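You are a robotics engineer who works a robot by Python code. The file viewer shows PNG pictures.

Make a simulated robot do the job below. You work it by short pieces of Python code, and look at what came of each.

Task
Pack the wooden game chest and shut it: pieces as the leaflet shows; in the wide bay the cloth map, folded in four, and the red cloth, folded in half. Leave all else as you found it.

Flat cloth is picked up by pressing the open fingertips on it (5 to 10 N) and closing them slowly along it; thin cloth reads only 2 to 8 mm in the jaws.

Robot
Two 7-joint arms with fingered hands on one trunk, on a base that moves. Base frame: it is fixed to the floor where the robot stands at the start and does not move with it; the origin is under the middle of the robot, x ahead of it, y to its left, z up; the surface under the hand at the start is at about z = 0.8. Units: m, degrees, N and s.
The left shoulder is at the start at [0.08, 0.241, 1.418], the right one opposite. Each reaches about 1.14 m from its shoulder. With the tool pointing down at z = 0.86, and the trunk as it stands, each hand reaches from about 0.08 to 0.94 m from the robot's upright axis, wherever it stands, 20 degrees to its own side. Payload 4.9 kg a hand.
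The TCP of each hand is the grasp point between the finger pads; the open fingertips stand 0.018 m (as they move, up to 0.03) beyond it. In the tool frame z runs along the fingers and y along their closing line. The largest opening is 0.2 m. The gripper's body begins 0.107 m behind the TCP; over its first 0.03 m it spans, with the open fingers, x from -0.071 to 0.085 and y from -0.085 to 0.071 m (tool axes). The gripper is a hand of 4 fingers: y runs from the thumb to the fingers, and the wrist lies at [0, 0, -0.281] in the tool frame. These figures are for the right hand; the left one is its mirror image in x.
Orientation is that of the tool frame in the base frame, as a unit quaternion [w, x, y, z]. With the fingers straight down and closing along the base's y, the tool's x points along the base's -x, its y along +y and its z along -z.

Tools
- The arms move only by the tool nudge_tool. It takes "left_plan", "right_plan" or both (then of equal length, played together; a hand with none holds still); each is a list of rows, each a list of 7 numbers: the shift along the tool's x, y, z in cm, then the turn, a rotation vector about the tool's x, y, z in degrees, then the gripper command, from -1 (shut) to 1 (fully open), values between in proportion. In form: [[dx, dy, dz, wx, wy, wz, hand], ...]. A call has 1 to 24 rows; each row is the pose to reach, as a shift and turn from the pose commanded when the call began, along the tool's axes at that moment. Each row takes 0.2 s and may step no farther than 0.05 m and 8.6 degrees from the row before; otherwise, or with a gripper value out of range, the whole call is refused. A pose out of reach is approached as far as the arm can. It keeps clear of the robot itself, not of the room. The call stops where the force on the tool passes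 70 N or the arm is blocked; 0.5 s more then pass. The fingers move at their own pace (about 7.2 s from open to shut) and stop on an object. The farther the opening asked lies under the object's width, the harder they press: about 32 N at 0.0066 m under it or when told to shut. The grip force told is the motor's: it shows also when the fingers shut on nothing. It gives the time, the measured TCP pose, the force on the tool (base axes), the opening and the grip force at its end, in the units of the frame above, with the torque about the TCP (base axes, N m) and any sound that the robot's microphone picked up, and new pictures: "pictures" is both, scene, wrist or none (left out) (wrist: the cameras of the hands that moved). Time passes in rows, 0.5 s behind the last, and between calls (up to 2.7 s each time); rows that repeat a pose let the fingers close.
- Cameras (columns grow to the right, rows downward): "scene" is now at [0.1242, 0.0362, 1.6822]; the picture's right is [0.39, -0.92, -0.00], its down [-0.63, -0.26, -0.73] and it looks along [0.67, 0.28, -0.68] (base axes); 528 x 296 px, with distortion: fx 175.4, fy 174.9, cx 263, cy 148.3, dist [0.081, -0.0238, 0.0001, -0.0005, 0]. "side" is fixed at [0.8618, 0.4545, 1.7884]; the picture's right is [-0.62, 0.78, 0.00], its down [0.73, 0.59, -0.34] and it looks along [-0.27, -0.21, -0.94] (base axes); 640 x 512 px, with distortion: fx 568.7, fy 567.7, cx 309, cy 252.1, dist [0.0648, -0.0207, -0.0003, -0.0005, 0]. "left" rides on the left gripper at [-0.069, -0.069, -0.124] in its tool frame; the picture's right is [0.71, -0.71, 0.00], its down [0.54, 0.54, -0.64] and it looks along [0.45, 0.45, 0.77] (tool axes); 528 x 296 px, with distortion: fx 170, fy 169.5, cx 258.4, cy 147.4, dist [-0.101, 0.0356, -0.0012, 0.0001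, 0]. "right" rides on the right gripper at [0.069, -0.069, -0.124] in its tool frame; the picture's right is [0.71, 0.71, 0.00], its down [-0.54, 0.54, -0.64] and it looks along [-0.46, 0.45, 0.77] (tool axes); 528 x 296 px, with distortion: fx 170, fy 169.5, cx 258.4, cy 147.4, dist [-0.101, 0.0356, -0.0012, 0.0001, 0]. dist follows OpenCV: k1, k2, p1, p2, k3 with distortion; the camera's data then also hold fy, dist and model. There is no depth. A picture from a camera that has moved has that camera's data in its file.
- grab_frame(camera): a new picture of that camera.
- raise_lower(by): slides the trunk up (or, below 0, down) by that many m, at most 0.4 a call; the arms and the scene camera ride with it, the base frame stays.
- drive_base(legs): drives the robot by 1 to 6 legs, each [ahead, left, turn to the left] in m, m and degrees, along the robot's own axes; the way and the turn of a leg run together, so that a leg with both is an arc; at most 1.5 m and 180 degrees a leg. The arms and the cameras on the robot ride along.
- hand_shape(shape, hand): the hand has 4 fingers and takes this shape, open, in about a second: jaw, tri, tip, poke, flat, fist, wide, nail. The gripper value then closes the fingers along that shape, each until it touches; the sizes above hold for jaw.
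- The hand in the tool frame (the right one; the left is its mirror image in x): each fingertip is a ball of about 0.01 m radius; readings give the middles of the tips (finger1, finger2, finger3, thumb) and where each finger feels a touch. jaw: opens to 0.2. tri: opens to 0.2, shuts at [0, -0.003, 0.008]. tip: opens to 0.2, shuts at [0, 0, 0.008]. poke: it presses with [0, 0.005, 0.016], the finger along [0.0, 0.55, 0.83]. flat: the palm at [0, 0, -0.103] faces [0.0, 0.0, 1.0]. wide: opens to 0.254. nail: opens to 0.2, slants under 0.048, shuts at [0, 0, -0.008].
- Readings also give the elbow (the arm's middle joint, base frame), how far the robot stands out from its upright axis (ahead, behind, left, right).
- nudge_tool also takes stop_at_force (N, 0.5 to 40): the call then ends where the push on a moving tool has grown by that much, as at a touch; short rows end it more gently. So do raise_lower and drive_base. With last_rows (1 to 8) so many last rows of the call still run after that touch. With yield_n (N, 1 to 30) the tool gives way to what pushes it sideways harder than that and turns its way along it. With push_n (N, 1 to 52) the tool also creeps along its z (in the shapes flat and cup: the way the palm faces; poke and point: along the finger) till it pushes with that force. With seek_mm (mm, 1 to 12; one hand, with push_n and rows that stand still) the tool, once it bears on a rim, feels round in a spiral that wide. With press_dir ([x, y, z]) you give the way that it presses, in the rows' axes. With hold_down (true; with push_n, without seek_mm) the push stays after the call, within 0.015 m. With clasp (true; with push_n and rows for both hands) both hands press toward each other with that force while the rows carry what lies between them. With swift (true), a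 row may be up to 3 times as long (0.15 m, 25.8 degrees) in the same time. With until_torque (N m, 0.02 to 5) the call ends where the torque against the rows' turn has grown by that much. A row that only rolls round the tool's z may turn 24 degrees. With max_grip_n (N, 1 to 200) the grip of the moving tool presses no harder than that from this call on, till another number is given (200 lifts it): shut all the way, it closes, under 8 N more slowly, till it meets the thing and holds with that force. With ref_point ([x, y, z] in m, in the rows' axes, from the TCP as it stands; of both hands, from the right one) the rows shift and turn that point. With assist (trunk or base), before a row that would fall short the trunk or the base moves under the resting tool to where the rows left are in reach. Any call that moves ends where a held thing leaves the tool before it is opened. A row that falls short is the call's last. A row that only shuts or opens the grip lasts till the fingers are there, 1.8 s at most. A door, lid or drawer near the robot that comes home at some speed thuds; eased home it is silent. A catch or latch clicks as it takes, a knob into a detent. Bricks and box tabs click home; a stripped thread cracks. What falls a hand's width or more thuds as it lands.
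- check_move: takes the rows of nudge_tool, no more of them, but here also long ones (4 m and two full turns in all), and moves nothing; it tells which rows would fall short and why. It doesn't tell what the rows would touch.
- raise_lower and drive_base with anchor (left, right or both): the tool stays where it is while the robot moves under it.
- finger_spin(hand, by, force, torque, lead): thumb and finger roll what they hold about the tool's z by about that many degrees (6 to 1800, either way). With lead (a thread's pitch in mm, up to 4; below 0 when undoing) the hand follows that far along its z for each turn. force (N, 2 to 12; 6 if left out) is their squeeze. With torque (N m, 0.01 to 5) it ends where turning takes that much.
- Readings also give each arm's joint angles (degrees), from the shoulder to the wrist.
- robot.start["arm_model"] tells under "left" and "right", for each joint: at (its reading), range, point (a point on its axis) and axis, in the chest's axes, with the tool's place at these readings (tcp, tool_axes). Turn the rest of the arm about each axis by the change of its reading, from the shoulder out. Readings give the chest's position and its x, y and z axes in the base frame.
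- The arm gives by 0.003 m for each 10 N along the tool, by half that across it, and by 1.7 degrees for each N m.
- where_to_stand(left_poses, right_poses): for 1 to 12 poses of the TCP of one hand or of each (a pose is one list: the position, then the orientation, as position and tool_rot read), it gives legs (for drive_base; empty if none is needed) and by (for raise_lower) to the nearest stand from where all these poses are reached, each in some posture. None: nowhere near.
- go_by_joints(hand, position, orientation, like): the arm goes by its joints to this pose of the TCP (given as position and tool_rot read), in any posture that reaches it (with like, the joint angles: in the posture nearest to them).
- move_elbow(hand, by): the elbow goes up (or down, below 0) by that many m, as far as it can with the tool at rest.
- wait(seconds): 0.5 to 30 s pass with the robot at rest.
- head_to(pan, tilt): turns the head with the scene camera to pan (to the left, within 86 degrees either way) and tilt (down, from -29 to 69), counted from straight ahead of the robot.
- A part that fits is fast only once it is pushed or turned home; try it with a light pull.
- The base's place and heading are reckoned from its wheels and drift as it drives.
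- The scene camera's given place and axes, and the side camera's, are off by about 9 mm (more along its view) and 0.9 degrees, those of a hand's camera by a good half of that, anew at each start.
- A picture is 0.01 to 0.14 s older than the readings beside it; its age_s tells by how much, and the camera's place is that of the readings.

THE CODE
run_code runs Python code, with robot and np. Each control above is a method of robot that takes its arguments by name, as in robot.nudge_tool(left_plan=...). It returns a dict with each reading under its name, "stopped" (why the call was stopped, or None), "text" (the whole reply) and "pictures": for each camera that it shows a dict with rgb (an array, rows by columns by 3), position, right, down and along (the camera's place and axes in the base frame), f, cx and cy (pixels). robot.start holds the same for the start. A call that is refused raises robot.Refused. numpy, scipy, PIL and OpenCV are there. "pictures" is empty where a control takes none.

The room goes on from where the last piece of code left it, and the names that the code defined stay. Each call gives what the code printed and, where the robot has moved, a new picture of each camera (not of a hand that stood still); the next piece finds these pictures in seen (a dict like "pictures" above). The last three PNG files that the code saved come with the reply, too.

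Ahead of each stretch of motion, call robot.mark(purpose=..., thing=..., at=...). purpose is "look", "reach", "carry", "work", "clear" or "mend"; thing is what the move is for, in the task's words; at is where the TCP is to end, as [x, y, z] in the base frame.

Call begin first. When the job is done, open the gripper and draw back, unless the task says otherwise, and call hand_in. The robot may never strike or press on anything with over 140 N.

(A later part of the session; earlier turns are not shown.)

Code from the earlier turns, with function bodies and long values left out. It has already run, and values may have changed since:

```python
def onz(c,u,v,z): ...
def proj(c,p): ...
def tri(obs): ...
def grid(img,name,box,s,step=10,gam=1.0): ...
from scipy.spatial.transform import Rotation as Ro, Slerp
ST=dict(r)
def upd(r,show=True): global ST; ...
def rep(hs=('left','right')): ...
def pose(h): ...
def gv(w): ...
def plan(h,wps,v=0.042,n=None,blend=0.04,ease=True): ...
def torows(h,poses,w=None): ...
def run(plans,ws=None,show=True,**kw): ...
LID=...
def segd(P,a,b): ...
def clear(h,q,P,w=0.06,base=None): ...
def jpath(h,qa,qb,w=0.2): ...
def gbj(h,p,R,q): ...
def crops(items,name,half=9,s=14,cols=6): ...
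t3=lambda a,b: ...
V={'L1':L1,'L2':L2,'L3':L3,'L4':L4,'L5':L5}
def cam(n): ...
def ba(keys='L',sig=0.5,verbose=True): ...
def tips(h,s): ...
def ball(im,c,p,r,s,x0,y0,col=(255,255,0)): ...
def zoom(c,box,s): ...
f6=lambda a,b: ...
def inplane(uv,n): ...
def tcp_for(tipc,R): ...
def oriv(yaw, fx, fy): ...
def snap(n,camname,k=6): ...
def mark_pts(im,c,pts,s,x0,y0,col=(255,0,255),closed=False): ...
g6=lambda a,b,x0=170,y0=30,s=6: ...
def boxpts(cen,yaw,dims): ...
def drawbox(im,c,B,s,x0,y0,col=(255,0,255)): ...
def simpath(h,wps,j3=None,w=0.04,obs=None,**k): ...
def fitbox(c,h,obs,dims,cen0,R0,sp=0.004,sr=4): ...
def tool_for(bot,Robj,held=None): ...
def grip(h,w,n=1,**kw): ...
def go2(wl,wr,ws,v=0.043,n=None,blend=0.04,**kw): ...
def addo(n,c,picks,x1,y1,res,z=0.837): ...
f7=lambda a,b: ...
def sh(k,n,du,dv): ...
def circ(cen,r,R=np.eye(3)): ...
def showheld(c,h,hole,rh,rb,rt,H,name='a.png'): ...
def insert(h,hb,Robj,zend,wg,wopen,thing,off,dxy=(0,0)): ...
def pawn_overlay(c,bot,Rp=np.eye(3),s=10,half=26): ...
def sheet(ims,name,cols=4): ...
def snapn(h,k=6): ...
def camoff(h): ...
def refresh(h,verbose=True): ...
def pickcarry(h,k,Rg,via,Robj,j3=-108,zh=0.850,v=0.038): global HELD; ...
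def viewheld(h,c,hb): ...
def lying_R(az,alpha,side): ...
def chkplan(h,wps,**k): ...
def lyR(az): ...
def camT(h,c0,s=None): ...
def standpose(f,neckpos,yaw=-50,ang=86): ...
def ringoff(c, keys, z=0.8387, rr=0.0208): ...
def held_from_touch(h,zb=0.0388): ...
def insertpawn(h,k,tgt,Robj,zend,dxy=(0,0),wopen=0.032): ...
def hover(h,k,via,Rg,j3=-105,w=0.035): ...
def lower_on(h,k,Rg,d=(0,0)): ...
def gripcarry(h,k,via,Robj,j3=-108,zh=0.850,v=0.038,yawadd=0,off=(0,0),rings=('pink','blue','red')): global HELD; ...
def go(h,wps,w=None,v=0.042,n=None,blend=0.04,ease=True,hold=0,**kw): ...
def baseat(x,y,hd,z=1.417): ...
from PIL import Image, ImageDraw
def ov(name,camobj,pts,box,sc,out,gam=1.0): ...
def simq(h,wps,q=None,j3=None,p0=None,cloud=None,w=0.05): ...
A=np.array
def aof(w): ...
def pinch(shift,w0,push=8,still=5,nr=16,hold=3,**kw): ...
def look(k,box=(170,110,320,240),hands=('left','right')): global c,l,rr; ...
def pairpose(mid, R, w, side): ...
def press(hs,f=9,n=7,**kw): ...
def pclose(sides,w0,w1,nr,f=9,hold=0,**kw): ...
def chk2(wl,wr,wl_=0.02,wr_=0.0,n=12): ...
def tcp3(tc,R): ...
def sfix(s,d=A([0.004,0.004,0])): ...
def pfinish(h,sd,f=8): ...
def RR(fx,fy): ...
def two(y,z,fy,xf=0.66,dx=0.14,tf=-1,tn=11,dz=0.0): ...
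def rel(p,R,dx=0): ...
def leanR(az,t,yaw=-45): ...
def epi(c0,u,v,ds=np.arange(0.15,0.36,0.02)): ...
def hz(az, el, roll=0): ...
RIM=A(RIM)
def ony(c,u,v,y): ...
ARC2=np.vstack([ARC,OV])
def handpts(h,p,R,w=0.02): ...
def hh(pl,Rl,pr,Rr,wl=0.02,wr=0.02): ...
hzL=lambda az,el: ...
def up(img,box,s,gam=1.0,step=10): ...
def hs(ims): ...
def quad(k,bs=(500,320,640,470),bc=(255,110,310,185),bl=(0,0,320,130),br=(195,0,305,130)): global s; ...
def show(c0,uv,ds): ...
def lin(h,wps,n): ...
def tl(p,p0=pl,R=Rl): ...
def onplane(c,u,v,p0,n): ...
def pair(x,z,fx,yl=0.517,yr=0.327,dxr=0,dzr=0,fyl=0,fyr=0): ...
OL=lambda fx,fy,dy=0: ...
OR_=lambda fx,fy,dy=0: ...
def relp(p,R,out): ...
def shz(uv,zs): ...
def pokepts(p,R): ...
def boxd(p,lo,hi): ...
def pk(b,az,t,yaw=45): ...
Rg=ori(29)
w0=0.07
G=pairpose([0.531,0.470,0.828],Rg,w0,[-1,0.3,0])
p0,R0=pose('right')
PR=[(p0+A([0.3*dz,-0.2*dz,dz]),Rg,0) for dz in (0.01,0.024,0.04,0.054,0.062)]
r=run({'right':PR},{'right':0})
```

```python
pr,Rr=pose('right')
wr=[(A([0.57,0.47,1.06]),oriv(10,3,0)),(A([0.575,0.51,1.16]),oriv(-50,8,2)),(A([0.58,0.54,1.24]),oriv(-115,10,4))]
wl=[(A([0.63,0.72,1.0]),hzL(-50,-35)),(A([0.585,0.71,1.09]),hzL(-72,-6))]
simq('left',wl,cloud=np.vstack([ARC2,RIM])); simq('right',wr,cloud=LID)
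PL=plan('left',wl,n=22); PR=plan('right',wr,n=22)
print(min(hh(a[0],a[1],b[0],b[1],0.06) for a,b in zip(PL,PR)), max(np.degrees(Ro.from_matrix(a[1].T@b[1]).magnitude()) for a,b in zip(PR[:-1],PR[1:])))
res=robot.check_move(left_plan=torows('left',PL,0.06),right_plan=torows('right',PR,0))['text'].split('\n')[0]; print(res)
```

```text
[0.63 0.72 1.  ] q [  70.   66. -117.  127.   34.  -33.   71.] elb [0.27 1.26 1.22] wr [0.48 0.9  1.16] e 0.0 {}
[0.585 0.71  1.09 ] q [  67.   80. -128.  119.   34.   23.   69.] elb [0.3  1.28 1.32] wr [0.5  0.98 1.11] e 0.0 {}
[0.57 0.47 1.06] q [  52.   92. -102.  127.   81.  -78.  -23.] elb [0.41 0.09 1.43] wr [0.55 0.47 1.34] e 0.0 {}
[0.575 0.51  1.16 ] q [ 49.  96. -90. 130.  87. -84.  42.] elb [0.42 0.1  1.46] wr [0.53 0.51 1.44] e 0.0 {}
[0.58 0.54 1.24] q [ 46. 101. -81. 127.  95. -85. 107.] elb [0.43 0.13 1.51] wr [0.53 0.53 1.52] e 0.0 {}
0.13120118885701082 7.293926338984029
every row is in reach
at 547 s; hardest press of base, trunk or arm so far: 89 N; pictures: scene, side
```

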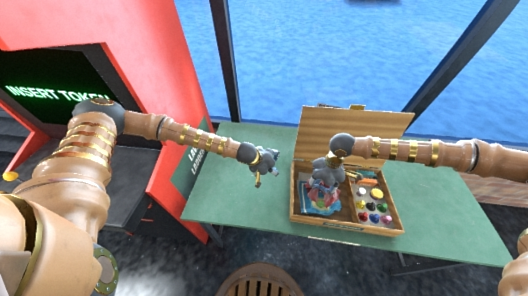

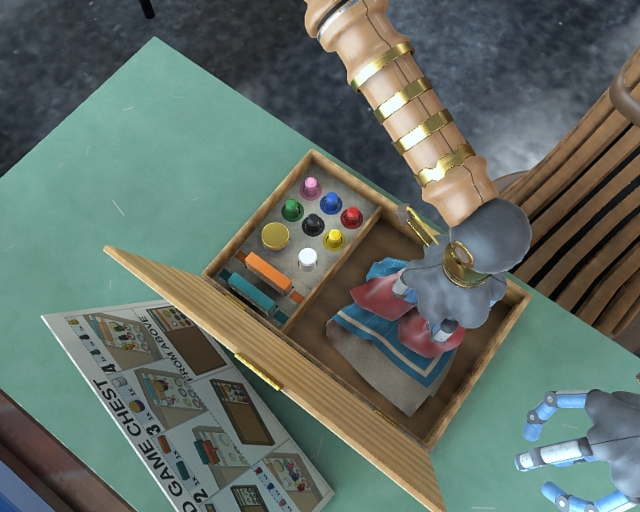

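```python
wl=[(A([0.635,0.70,1.0]),hzL(-72,-45)),(A([0.60,0.70,1.10]),hzL(-90,-22))]
simq('left',[(a[0],a[1]) for a in plan('left',wl,n=8)],cloud=np.vstack([ARC2,RIM]))
PL=plan('left',wl,n=22)
res=robot.check_move(left_plan=torows('left',PL,0.06),right_plan=torows('right',PR,0))['text'].split('\n')[0]; print(res)
```

```text
[0.649 0.7   0.94 ] q [  44.   83. -119.  120.   39.  -47.   56.] elb [0.45 1.17 1.34] wr [0.54 0.8  1.18] e 0.0 {}
[0.645 0.7   0.959] q [  47.   85. -118.  119.   49.  -38.   54.] elb [0.43 1.19 1.36] wr [0.55 0.83 1.19] e 0.0 {'up': 0.079}
[0.64  0.7   0.978] q [  50.   87. -119.  118.   61.  -29.   49.] elb [0.42 1.21 1.37] wr [0.56 0.86 1.2 ] e 0.0 {'up': 0.066, 'fore': 0.076}
[0.635 0.7   0.999] q [  51.   89. -120.  117.   80.  -19.   36.] elb [0.41 1.22 1.39] wr [0.57 0.89 1.2 ] e 0.0 {'up': 0.051, 'fore': 0.061}
[0.624 0.7   1.03 ] q [  59.   80. -113.  116.  101.  -27.    8.] elb [0.36 1.25 1.32] wr [0.58 0.92 1.2 ] e 0.0 {}
[0.612 0.7   1.065] q [  64.   71. -106.  114.  113.  -38.  -11.] elb [0.32 1.25 1.26] wr [0.59 0.95 1.2 ] e 0.0 {}
[0.604 0.7   1.09 ] q [  66.   66. -102.  112.  119.  -45.  -20.] elb [0.3  1.25 1.23] wr [0.6  0.96 1.2 ] e 0.0 {}
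[0.6 0.7 1.1] q [  66.   64. -100.  111.  122.  -47.  -23.] elb [0.3  1.24 1.22] wr [0.61 0.97 1.2 ] e 0.0 {}
every row is in reach
at 547 s; hardest press of base, trunk or arm so far: 89 N; pictures: scene, side
```

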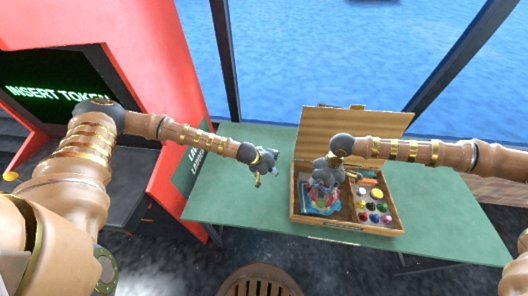

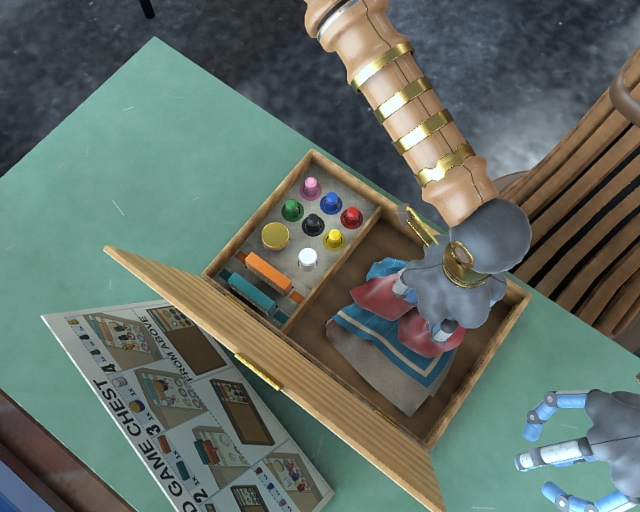

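```python
robot.mark(purpose='mend',thing='red cloth (hang it up to take its corners again)',at=[0.58,0.54,1.24])
r=robot.move_elbow(hand='left',by=-0.14); upd(r,False); rep(('left',))
simq('left',[(a[0],a[1]) for a in plan('left',wl,n=6)],cloud=np.vstack([ARC2,RIM]))
PL=plan('left',wl,n=22); PR=plan('right',wr,n=22)
res=robot.check_move(left_plan=torows('left',PL,0.06),right_plan=torows('right',PR,0))['text'].split('\n')[0]; print(res)
if res.startswith('every') and ST['left_elbow'][2]<1.25:
    r=run({'left':PL,'right':PR},{'left':0.06,'right':0})
```

```text
t 548.4 stopped: None base [0.0233, 0.6558, 0.2] chest [0.0275, 0.6534, 1.4153]
left [0.6511, 0.6997, 0.9295] [0.226, 0.885, 0.375, 0.158] F [-0.6, -1.8, -0.2] w 0.0539 g 0.1 q [50.3, 62.2, -108.7, 120.6, 33.6, -66.8, 36.0] elb [0.381, 1.169, 1.195]
[0.648 0.7   0.943] q [  53.   63. -106.  120.   42.  -62.   33.] elb [0.37 1.18 1.2 ] wr [0.54 0.81 1.18] e 0.0 {}
[0.642 0.7   0.972] q [  58.   62. -103.  118.   58.  -56.   29.] elb [0.34 1.2  1.2 ] wr [0.56 0.85 1.2 ] e 0.0 {}
[0.634 0.7   1.002] q [  63.   60. -100.  117.   74.  -52.   22.] elb [0.31 1.22 1.18] wr [0.58 0.9  1.2 ] e 0.0 {}
[0.618 0.7   1.05 ] q [ 67.  56. -96. 115.  93. -53.   2.] elb [0.28 1.22 1.16] wr [0.59 0.94 1.2 ] e 0.0 {}
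[0.605 0.7   1.085] q [ 68.  52. -92. 113. 104. -58. -10.] elb [0.27 1.21 1.14] wr [0.6  0.96 1.2 ] e 0.0 {}
[0.6 0.7 1.1] q [ 68.  51. -91. 111. 108. -61. -15.] elb [0.27 1.2  1.13] wr [0.61 0.97 1.2 ] e 0.0 {}
every row is in reach
t 553.3 stopped: None base [0.0233, 0.6558, 0.2] chest [0.0275, 0.6542, 1.4158]
left [0.6003, 0.6999, 1.0999] [0.515, 0.767, 0.318, -0.213] F [0.9, -3.5, -2.4] w 0.0595 g 0.1 q [68.4, 53.3, -92.8, 113.9, 108.6, -57.6, -13.5] elb [0.272, 1.2121, 1.147]
right [0.5801, 0.5406, 1.2399] [0.019, 0.838, 0.537, 0.089] F [0.4, -0.9, 0.5] w 0.026 g 25.2 q [47.1, 99.9, -80.5, 128.4, 94.2, -86.2, 107.2] elb [0.431, 0.119, 1.499]
at 553 s; hardest press of base, trunk or arm so far: 89 N; pictures: scene, right, left, side
```

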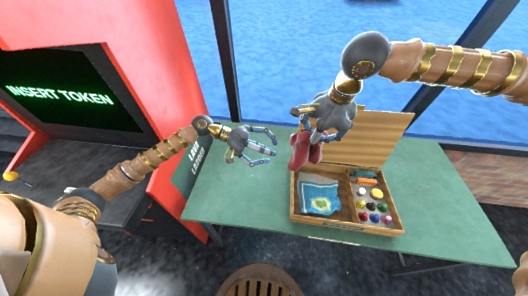

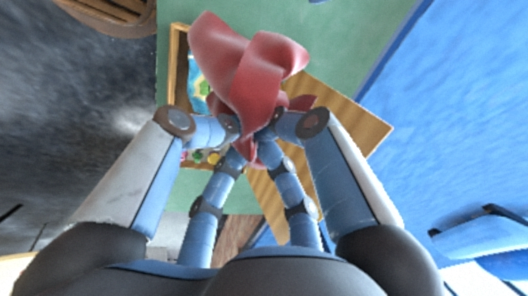

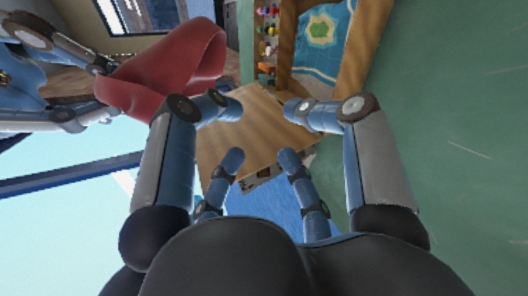

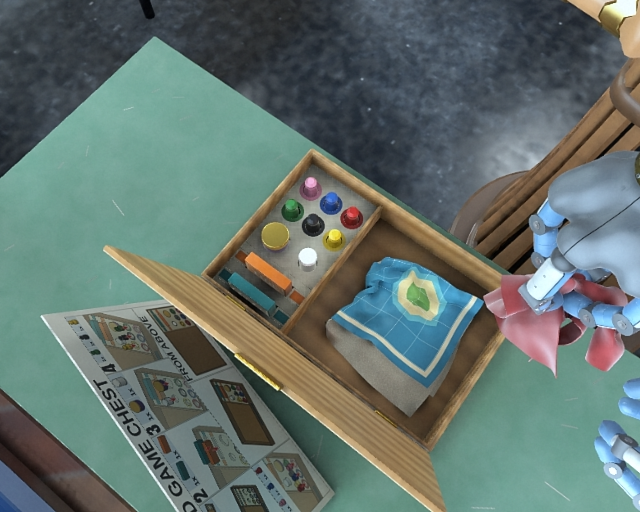

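```python
look(107); look(107,box=(270,100,370,230)); s=sfix(snap('S107','side',3)); grid(V['S107']['rgb'],'c.png',(300,200,640,460),4,20,0.8)
```

```text
at 555 s; hardest press of base, trunk or arm so far: 89 N; pictures: a.png, b.png, c.png
```

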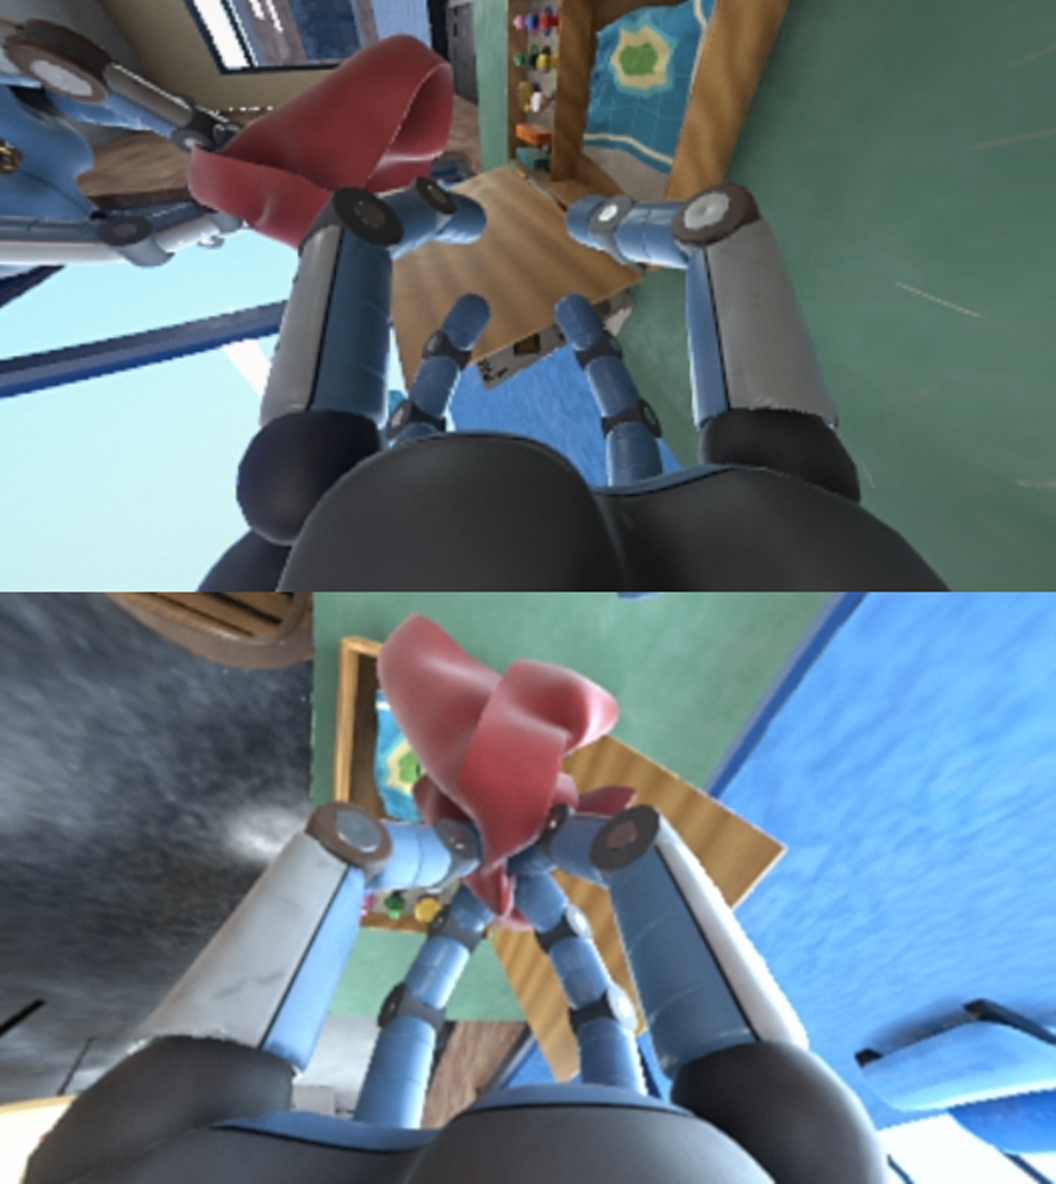

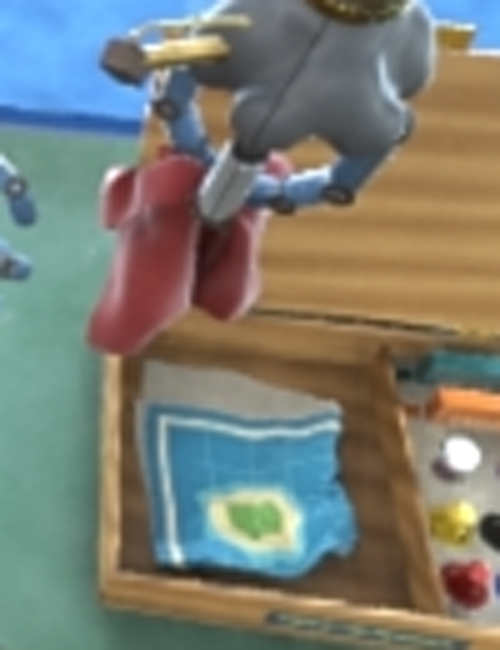

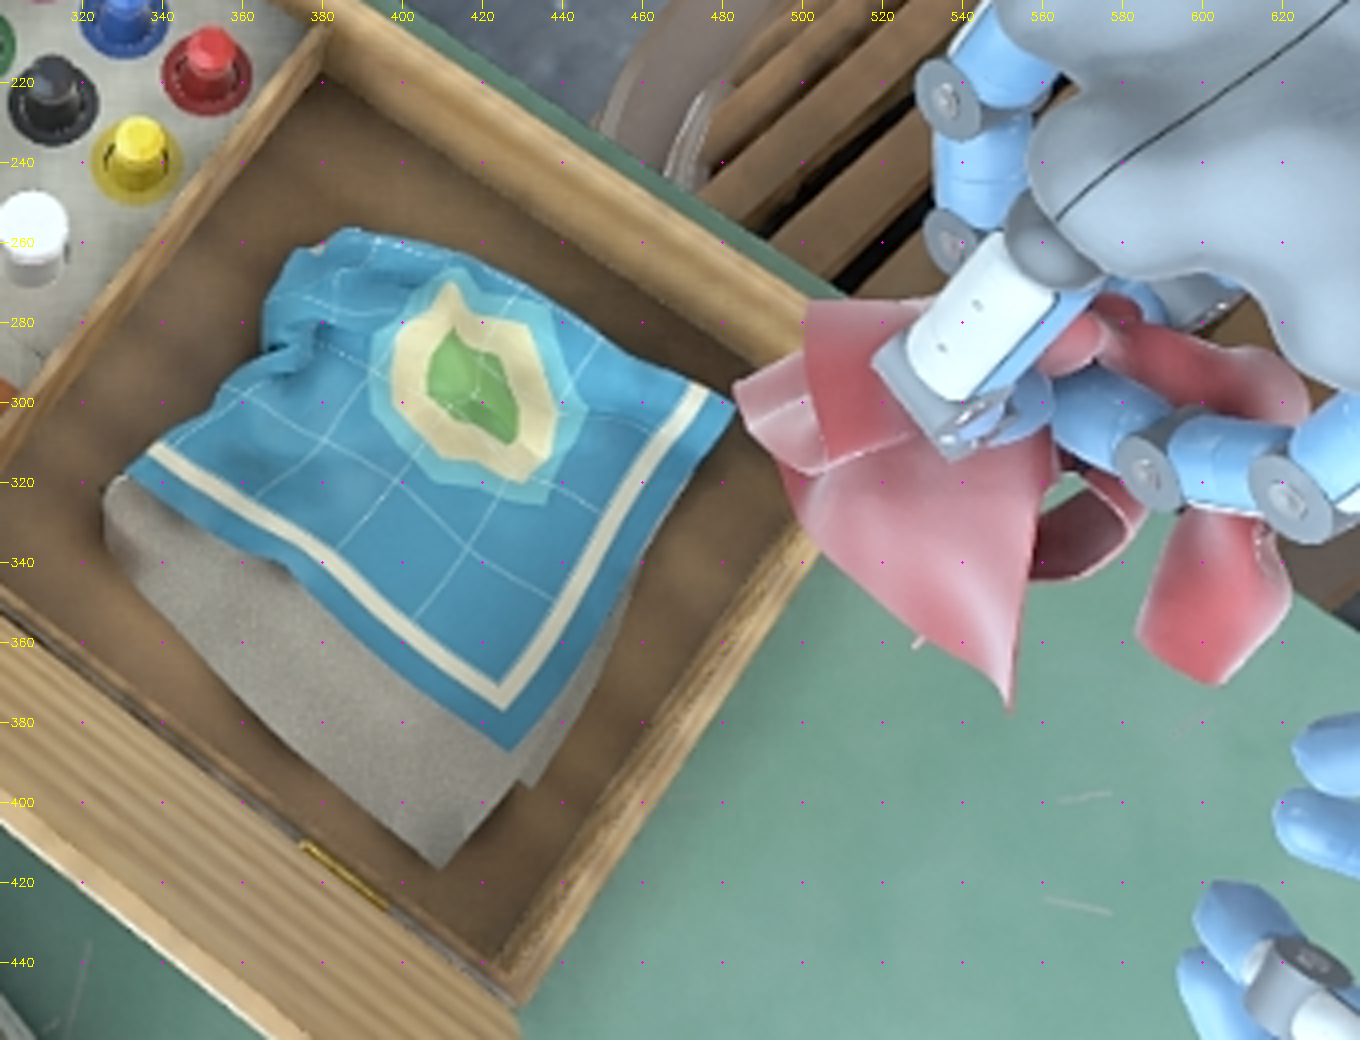

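```python
print(list(V.keys())[-130:])
im=V['S107']['rgb'].astype(float); im=np.clip((im-20)*1.5,0,255).astype(np.uint8)
grid(im,'a.png',(315,245,495,425),6,20,1.0)
S7=sfix(cam('S107'))
for uv in [(427,387),(409,417),(431,396),(483,301),(330,317),(326,325),(385,256)]: print(uv,onz(S7,*uv,0.815).round(3))
```

```text
['R67', 'C67', 'S67', 'L68', 'R68', 'C68', 'S68', 'L69', 'R69', 'C69', 'S69', 'L70', 'R70', 'C70', 'S70', 'L71', 'R71', 'C71', 'S71', 'L72', 'R72', 'C72', 'S72', 'L73', 'R73', 'C73', 'S73', 'L74', 'L75', 'C75', 'L76', 'C76', 'L77', 'L78', 'L79', 'R79', 'C79', 'R80', 'L80', 'C80', 'R81', 'L81', 'C81', 'R82', 'L82', 'C82', 'L83', 'R83', 'C83', 'S83', 'L84', 'R84', 'C84', 'L85', 'R85', 'C85', 'L86', 'R86', 'C86', 'L87', 'R87', 'C87', 'S87', 'L88', 'R88', 'C88', 'S88', 'L89', 'R89', 'C89', 'S89', 'L90', 'R90', 'C90', 'S90', 'L91', 'R91', 'C91', 'S91', 'L92', 'R92', 'C92', 'S92', 'L93', 'R93', 'C93', 'S93', 'L94', 'R94', 'C94', 'L95', 'R95', 'C95', 'S95', 'L96', 'R96', 'C96', 'S96', 'L97', 'R97', 'C97', 'S97', 'R98', 'C98', 'S98', 'L99', 'R99', 'C99', 'R100', 'C100', 'S100', 'R101', 'C101', 'S101', 'R102', 'C102', 'R103', 'C103', 'R104', 'C104', 'R105', 'C105', 'S105', 'R106', 'C106', 'S106', 'L107', 'R107', 'C107', 'S107']
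(427, 387) [0.645 0.527 0.815]
(409, 417) [0.704 0.531 0.815]
(431, 396) [0.653 0.54  0.815]
(483, 301) [0.461 0.519 0.815]
(330, 317) [0.652 0.328 0.815]
(326, 325) [0.668 0.331 0.815]
(385, 256) [0.5   0.336 0.815]
at 555 s; hardest press of base, trunk or arm so far: 89 N; pictures: a.png
```

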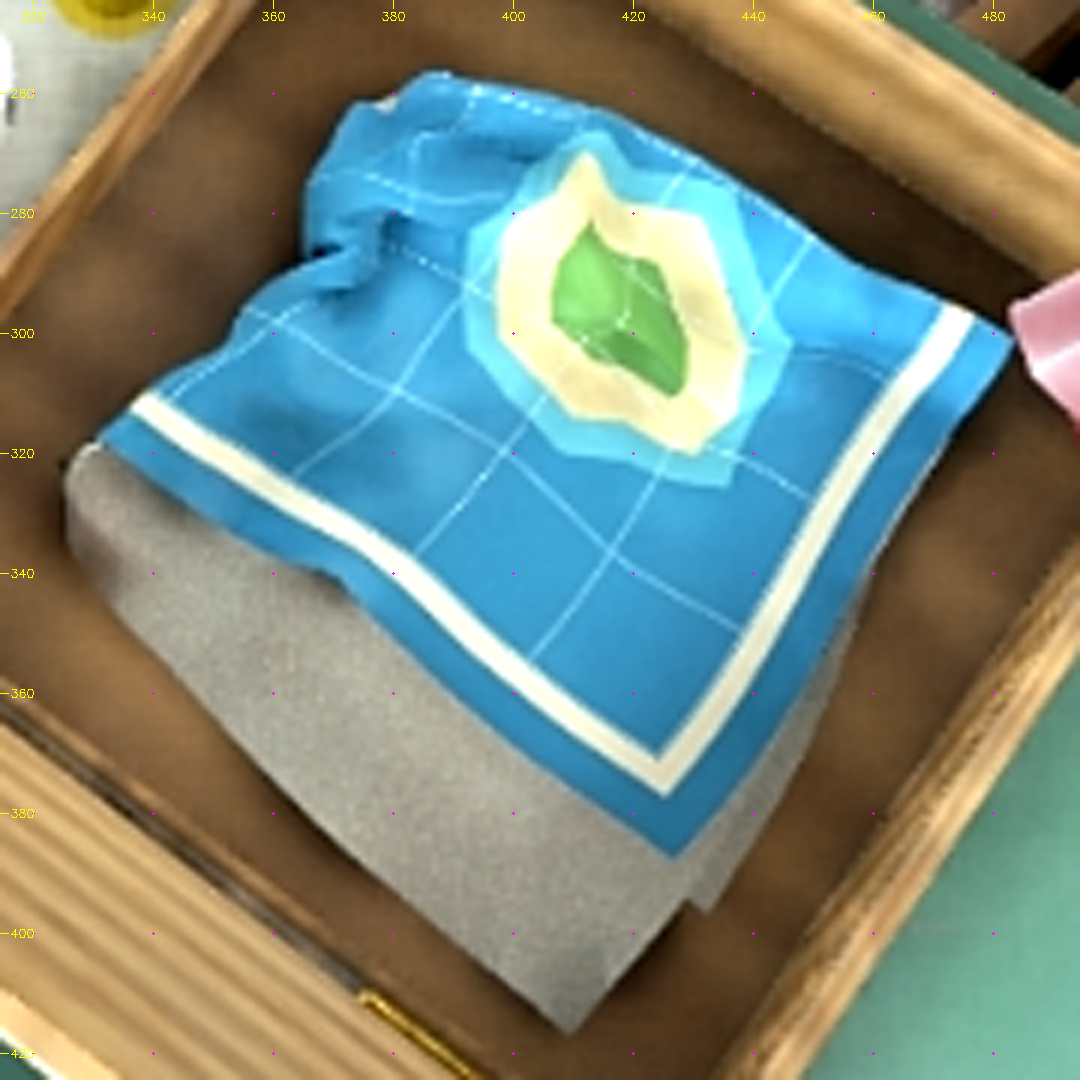

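```python
L8,R8,C8=cam('L107'),cam('R107'),cam('C107'); S8=S7
a=up(V['S107']['rgb'],(475,260,640,390),6,0.9); b=up(V['C107']['rgb'],(280,120,335,180),13,0.8)
c_=up(V['L107']['rgb'],(80,5,250,135),6,0.7); d=up(V['R107']['rgb'],(180,0,335,135),6,0.9)
Image.fromarray(hs([a,b])).save('a.png'); Image.fromarray(hs([c_,d])).save('b.png')
show(S8,(552,378),np.arange(0.62,0.78,0.02))
show(S8,(603,371),np.arange(0.60,0.74,0.02))
show(S8,(584,358),np.arange(0.60,0.74,0.02))
show(S8,(483,297),np.arange(0.62,0.78,0.02))
```

```text
(552, 378)
   [0.652 0.583 1.219] C [302. 124.] S [552. 378.] R [327. 107.] L [156. 141.]
   [0.645 0.587 1.201] C [300. 129.] S [552. 378.] R [316.  94.] L [167. 136.]
   [0.638 0.592 1.183] C [298. 133.] S [552. 378.] R [306.  83.] L [179. 131.]
   [0.632 0.596 1.164] C [296. 137.] S [552. 378.] R [297.  72.] L [191. 126.]
   [0.625 0.6   1.146] C [294. 142.] S [552. 378.] R [288.  63.] L [203. 121.]
   [0.618 0.605 1.128] C [293. 146.] S [552. 378.] R [281.  55.] L [216. 116.]
   [0.611 0.609 1.109] C [291. 150.] S [552. 378.] R [274.  47.] L [229. 110.]
   [0.605 0.613 1.091] C [289. 154.] S [552. 378.] R [267.  40.] L [242. 105.]
   [0.598 0.618 1.073] C [288. 157.] S [552. 378.] R [261.  34.] L [256. 100.]
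(603, 371)
   [0.631 0.606 1.256] C [297. 120.] S [603. 371.] R [347.  94.] L [118. 146.]
   [0.623 0.612 1.238] C [295. 125.] S [603. 371.] R [331.  76.] L [130. 140.]
   [0.616 0.617 1.221] C [293. 130.] S [603. 371.] R [317.  61.] L [142. 134.]
   [0.608 0.622 1.203] C [291. 134.] S [603. 371.] R [304.  47.] L [155. 128.]
   [0.6   0.628 1.185] C [289. 139.] S [603. 371.] R [292.  35.] L [168. 121.]
   [0.593 0.633 1.168] C [287. 143.] S [603. 371.] R [281.  25.] L [183. 114.]
   [0.585 0.638 1.15 ] C [285. 148.] S [603. 371.] R [272.  15.] L [198. 107.]
   [0.578 0.643 1.132] C [283. 152.] S [603. 371.] R [263.   6.] L [214. 100.]
(584, 358)
   [0.629 0.589 1.252] C [302. 121.] S [584. 358.] R [330. 112.] L [124. 136.]
   [0.622 0.593 1.234] C [300. 126.] S [584. 358.] R [315.  95.] L [135. 130.]
   [0.614 0.598 1.216] C [298. 131.] S [584. 358.] R [302.  80.] L [147. 124.]
   [0.606 0.603 1.198] C [296. 136.] S [584. 358.] R [290.  67.] L [159. 118.]
   [0.599 0.607 1.18 ] C [294. 141.] S [584. 358.] R [280.  55.] L [172. 111.]
   [0.591 0.612 1.163] C [292. 145.] S [584. 358.] R [270.  45.] L [185. 104.]
   [0.583 0.617 1.145] C [290. 149.] S [584. 358.] R [262.  36.] L [200.  97.]
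   [0.575 0.621 1.127] C [288. 154.] S [584. 358.] R [254.  27.] L [214.  90.]
(483, 297)
   [0.623 0.488 1.216] C [329. 133.] S [483. 297.] R [266. 167.] L [155.  98.]
   [0.615 0.489 1.198] C [327. 138.] S [483. 297.] R [258. 156.] L [164.  93.]
   [0.607 0.49  1.179] C [325. 142.] S [483. 297.] R [251. 146.] L [174.  87.]
   [0.6   0.491 1.161] C [324. 147.] S [483. 297.] R [244. 136.] L [183.  81.]
   [0.592 0.493 1.143] C [322. 152.] S [483. 297.] R [238. 128.] L [193.  76.]
   [0.584 0.494 1.124] C [321. 156.] S [483. 297.] R [232. 120.] L [203.  70.]
   [0.577 0.495 1.106] C [320. 160.] S [483. 297.] R [227. 112.] L [212.  65.]
   [0.569 0.497 1.087] C [318. 164.] S [483. 297.] R [223. 106.] L [222.  59.]
   [0.561 0.498 1.069] C [317. 169.] S [483. 297.] R [218. 100.] L [232.  54.]
at 555 s; hardest press of base, trunk or arm so far: 89 N; pictures: t.png, a.png, b.png
```

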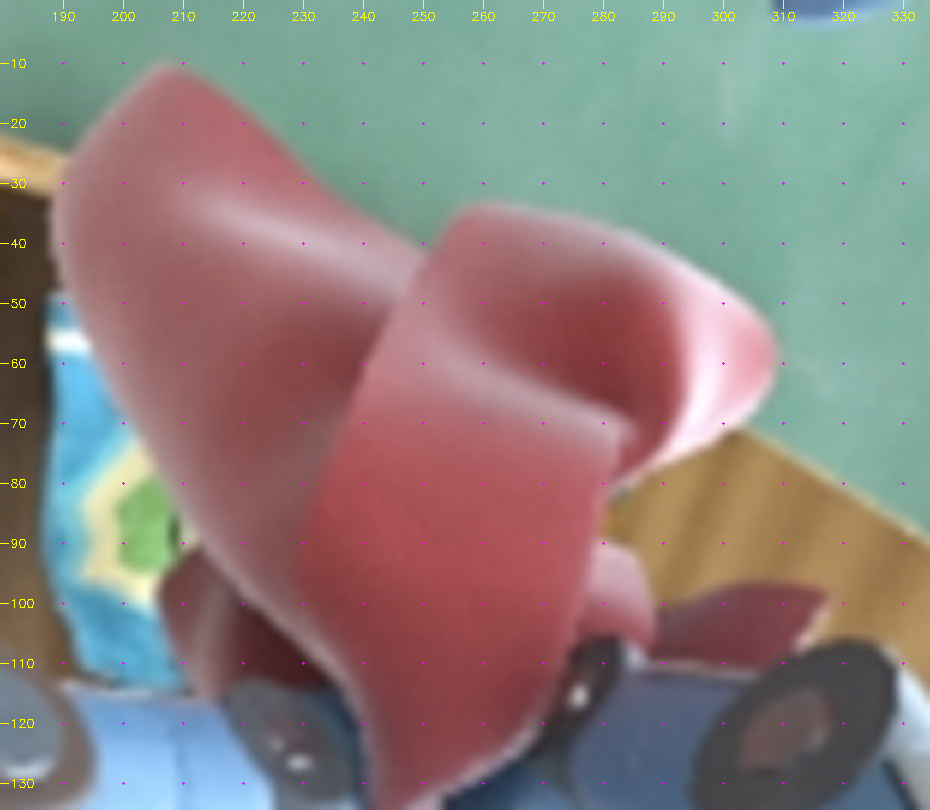

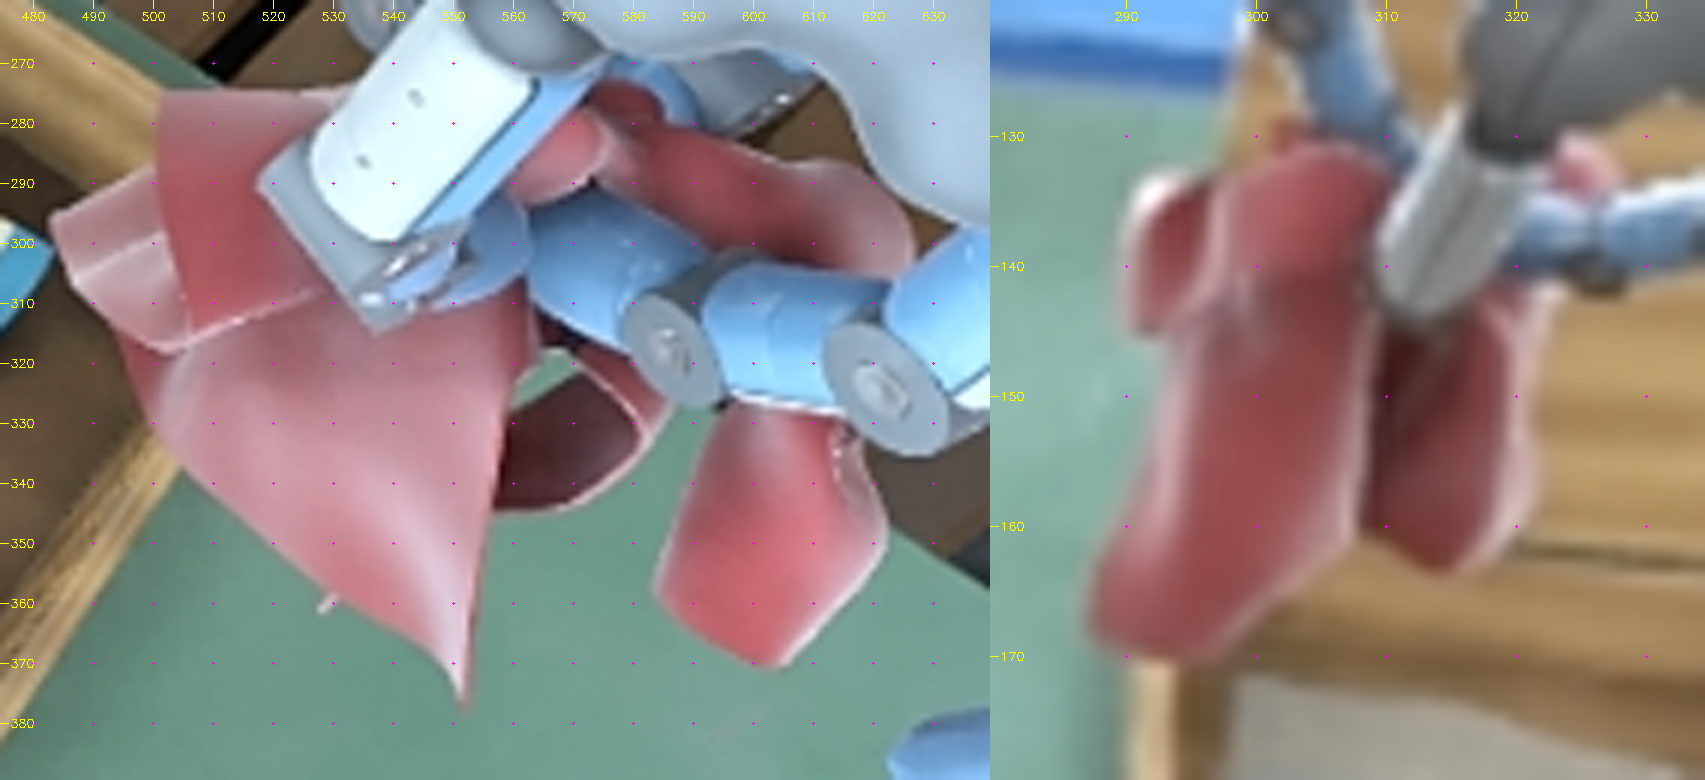

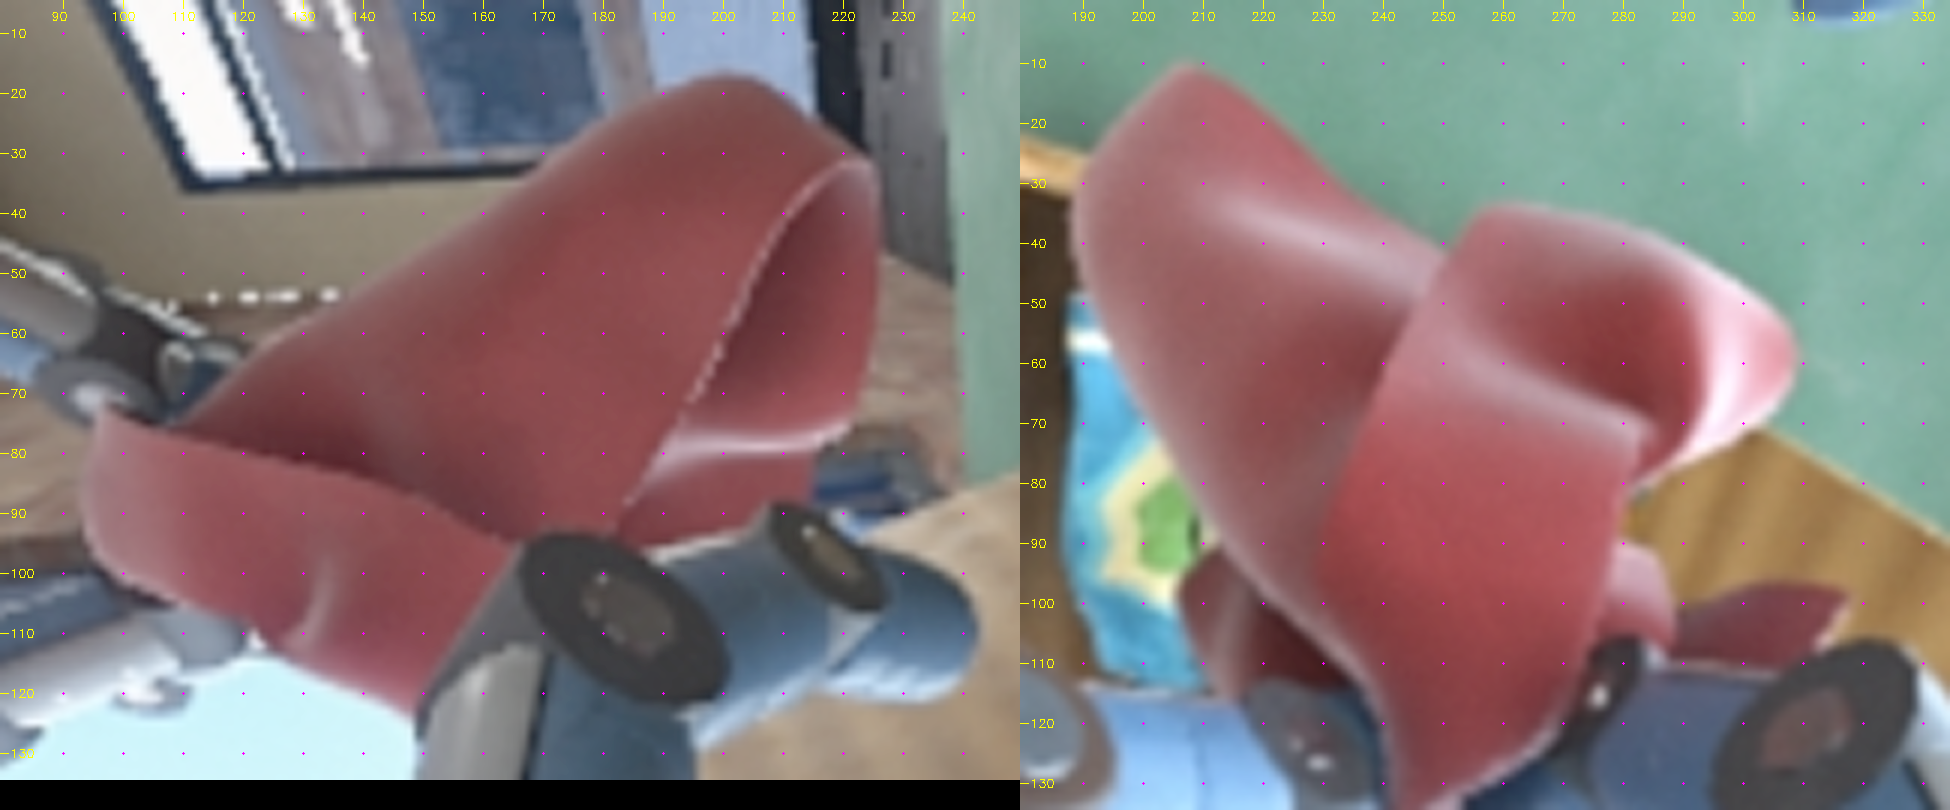

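```python
def curve_match(c0,uv,c1,poly,ds=np.arange(0.08,0.35,0.001)):
    P=A(epi(c0,*uv,ds)); Q=np.array([np.ravel(proj(c1,p)) for p in P])
    poly=A(poly,float); D=np.vstack([np.linspace(poly[i],poly[i+1],30) for i in range(len(poly)-1)])
    d=np.linalg.norm(Q[:,None]-D[None],axis=2).min(1); i=d.argmin(); return P[i].round(3),round(float(d[i]),1),Q[i].round(0)
AD=[(96,72),(110,76),(130,82),(150,88),(166,95),(185,104)]
for uv in [(230,92),(238,70),(245,53),(251,42),(256,35),(265,34),(280,37)]:
    m=curve_match(R8,uv,L8,AD); print(uv,m,'S',np.ravel(proj(S8,m[0])).round(0),'C',np.ravel(proj(C8,m[0])).round(0))
So=[(593,330),(584,358),(592,366),(603,371),(615,360),(622,348),(616,330)]
for uv in [(280,37),(293,44),(303,51),(309,59),(303,69),(290,77),(283,71)]:
    m=curve_match(R8,uv,S8,So[3:]); print(uv,m,'L',np.ravel(proj(L8,m[0])).round(0),'C',np.ravel(proj(C8,m[0])).round(0))
print(tri([(R8,283,71),(L8,128,112),(S8,615,335)]))
print(tips('right',ST))
```

```text
(230, 92) (array([0.552, 0.579, 1.244]), 0.1, array([99., 73.])) S [611. 291.] C [305. 139.]
(238, 70) (array([0.555, 0.591, 1.227]), 0.1, array([116.,  78.])) S [612. 306.] C [300. 141.]
(245, 53) (array([0.559, 0.602, 1.212]), 0.2, array([131.,  82.])) S [613. 319.] C [296. 143.]
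(251, 42) (array([0.564, 0.61 , 1.199]), 0.2, array([145.,  87.])) S [611. 330.] C [293. 144.]
(256, 35) (array([0.568, 0.616, 1.188]), 0.1, array([157.,  91.])) S [609. 339.] C [291. 145.]
(265, 34) (array([0.579, 0.62 , 1.172]), 0.2, array([175.,  99.])) S [600. 352.] C [290. 146.]
(280, 37) (array([0.596, 0.622, 1.166]), 8.9, array([184., 113.])) S [591. 367.] C [289. 143.]
(280, 37) (array([0.581, 0.622, 1.215]), 0.2, array([622., 347.])) L [134. 109.] C [291. 137.]
(293, 44) (array([0.591, 0.621, 1.219]), 0.2, array([618., 354.])) L [134. 117.] C [291. 135.]
(303, 51) (array([0.599, 0.619, 1.225]), 0.1, array([616., 358.])) L [132. 124.] C [292. 132.]
(309, 59) (array([0.601, 0.616, 1.235]), 0.2, array([618., 356.])) L [123. 126.] C [294. 130.]
(303, 69) (array([0.594, 0.61 , 1.247]), 0.2, array([621., 344.])) L [110. 120.] C [296. 129.]
(290, 77) (array([0.587, 0.602, 1.248]), 0.5, array([617., 333.])) L [107. 111.] C [298. 130.]
(283, 71) (array([0.583, 0.603, 1.241]), 0.4, array([617., 332.])) L [112. 107.] C [297. 132.]
(array([0.58709642, 0.60386874, 1.23071887]), [array([ 0.7, -3.1]), array([-4.2, -2.6]), array([-4.9,  2.7])])
[[0.58352256 0.55310254 1.23835317]
 [0.59407439 0.53672551 1.23850183]
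 [0.57557226 0.53138781 1.23658862]
 [0.56536259 0.54902617 1.23271679]]
at 555 s; hardest press of base, trunk or arm so far: 89 N; pictures: none, as the robot has not moved
```

```python
RL=hzL(-90,0)
wl=[(A([0.588,0.672,1.168]),RL)]
fin=[(A([0.589,0.617,1.185]),RL)]
simq('left',wl+fin,cloud=ARC2); print(hh(*fin[0],*pose('right'),0.07,0.026))
print(robot.check_move(left_plan=torows('left',plan('left',wl+fin,n=10),0.07))['text'].split('\n')[0])
robot.mark(purpose='mend',thing='red cloth (take one corner)',at=[0.589,0.617,1.185])
r=go('left',wl,0.078,n=7)
look(108,box=(265,110,335,190)); s=sfix(snap('S108','side',2))
a=up(V['S108']['rgb'],(520,290,640,420),6,0.9); c_=up(V['L108']['rgb'],(150,10,330,170),5,0.7); d=up(V['R108']['rgb'],(200,0,355,135),6,0.9)
Image.fromarray(hs([c_,d])).save('a.png'); Image.fromarray(a).save('c.png')
```

```text
[0.588 0.672 1.168] q [ 70.  39. -88. 111. 122. -59. -25.] elb [0.24 1.15 1.07] wr [0.59 0.96 1.16] e 0.0 {'fore': 0.054}
[0.589 0.617 1.185] q [ 63.  40. -87. 112. 118. -53. -22.] elb [0.27 1.14 1.08] wr [0.59 0.9  1.18] e 0.0 {'up': 0.07, 'fore': 0.058}
0.03174197389253311
every row is in reach
t 556.9 stopped: None base [0.0233, 0.6558, 0.2] chest [0.0273, 0.6539, 1.4162]
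left [0.5876, 0.6715, 1.1682] [0.655, 0.652, 0.27, -0.27] F [1.5, -4.1, -3.4] w 0.0771 g 0.1 q [71.4, 39.5, -89.5, 113.2, 120.5, -58.1, -24.0] elb [0.232, 1.151, 1.072]
at 558 s; hardest press of base, trunk or arm so far: 89 N; pictures: scene, left, side, t.png, a.png, c.png
```

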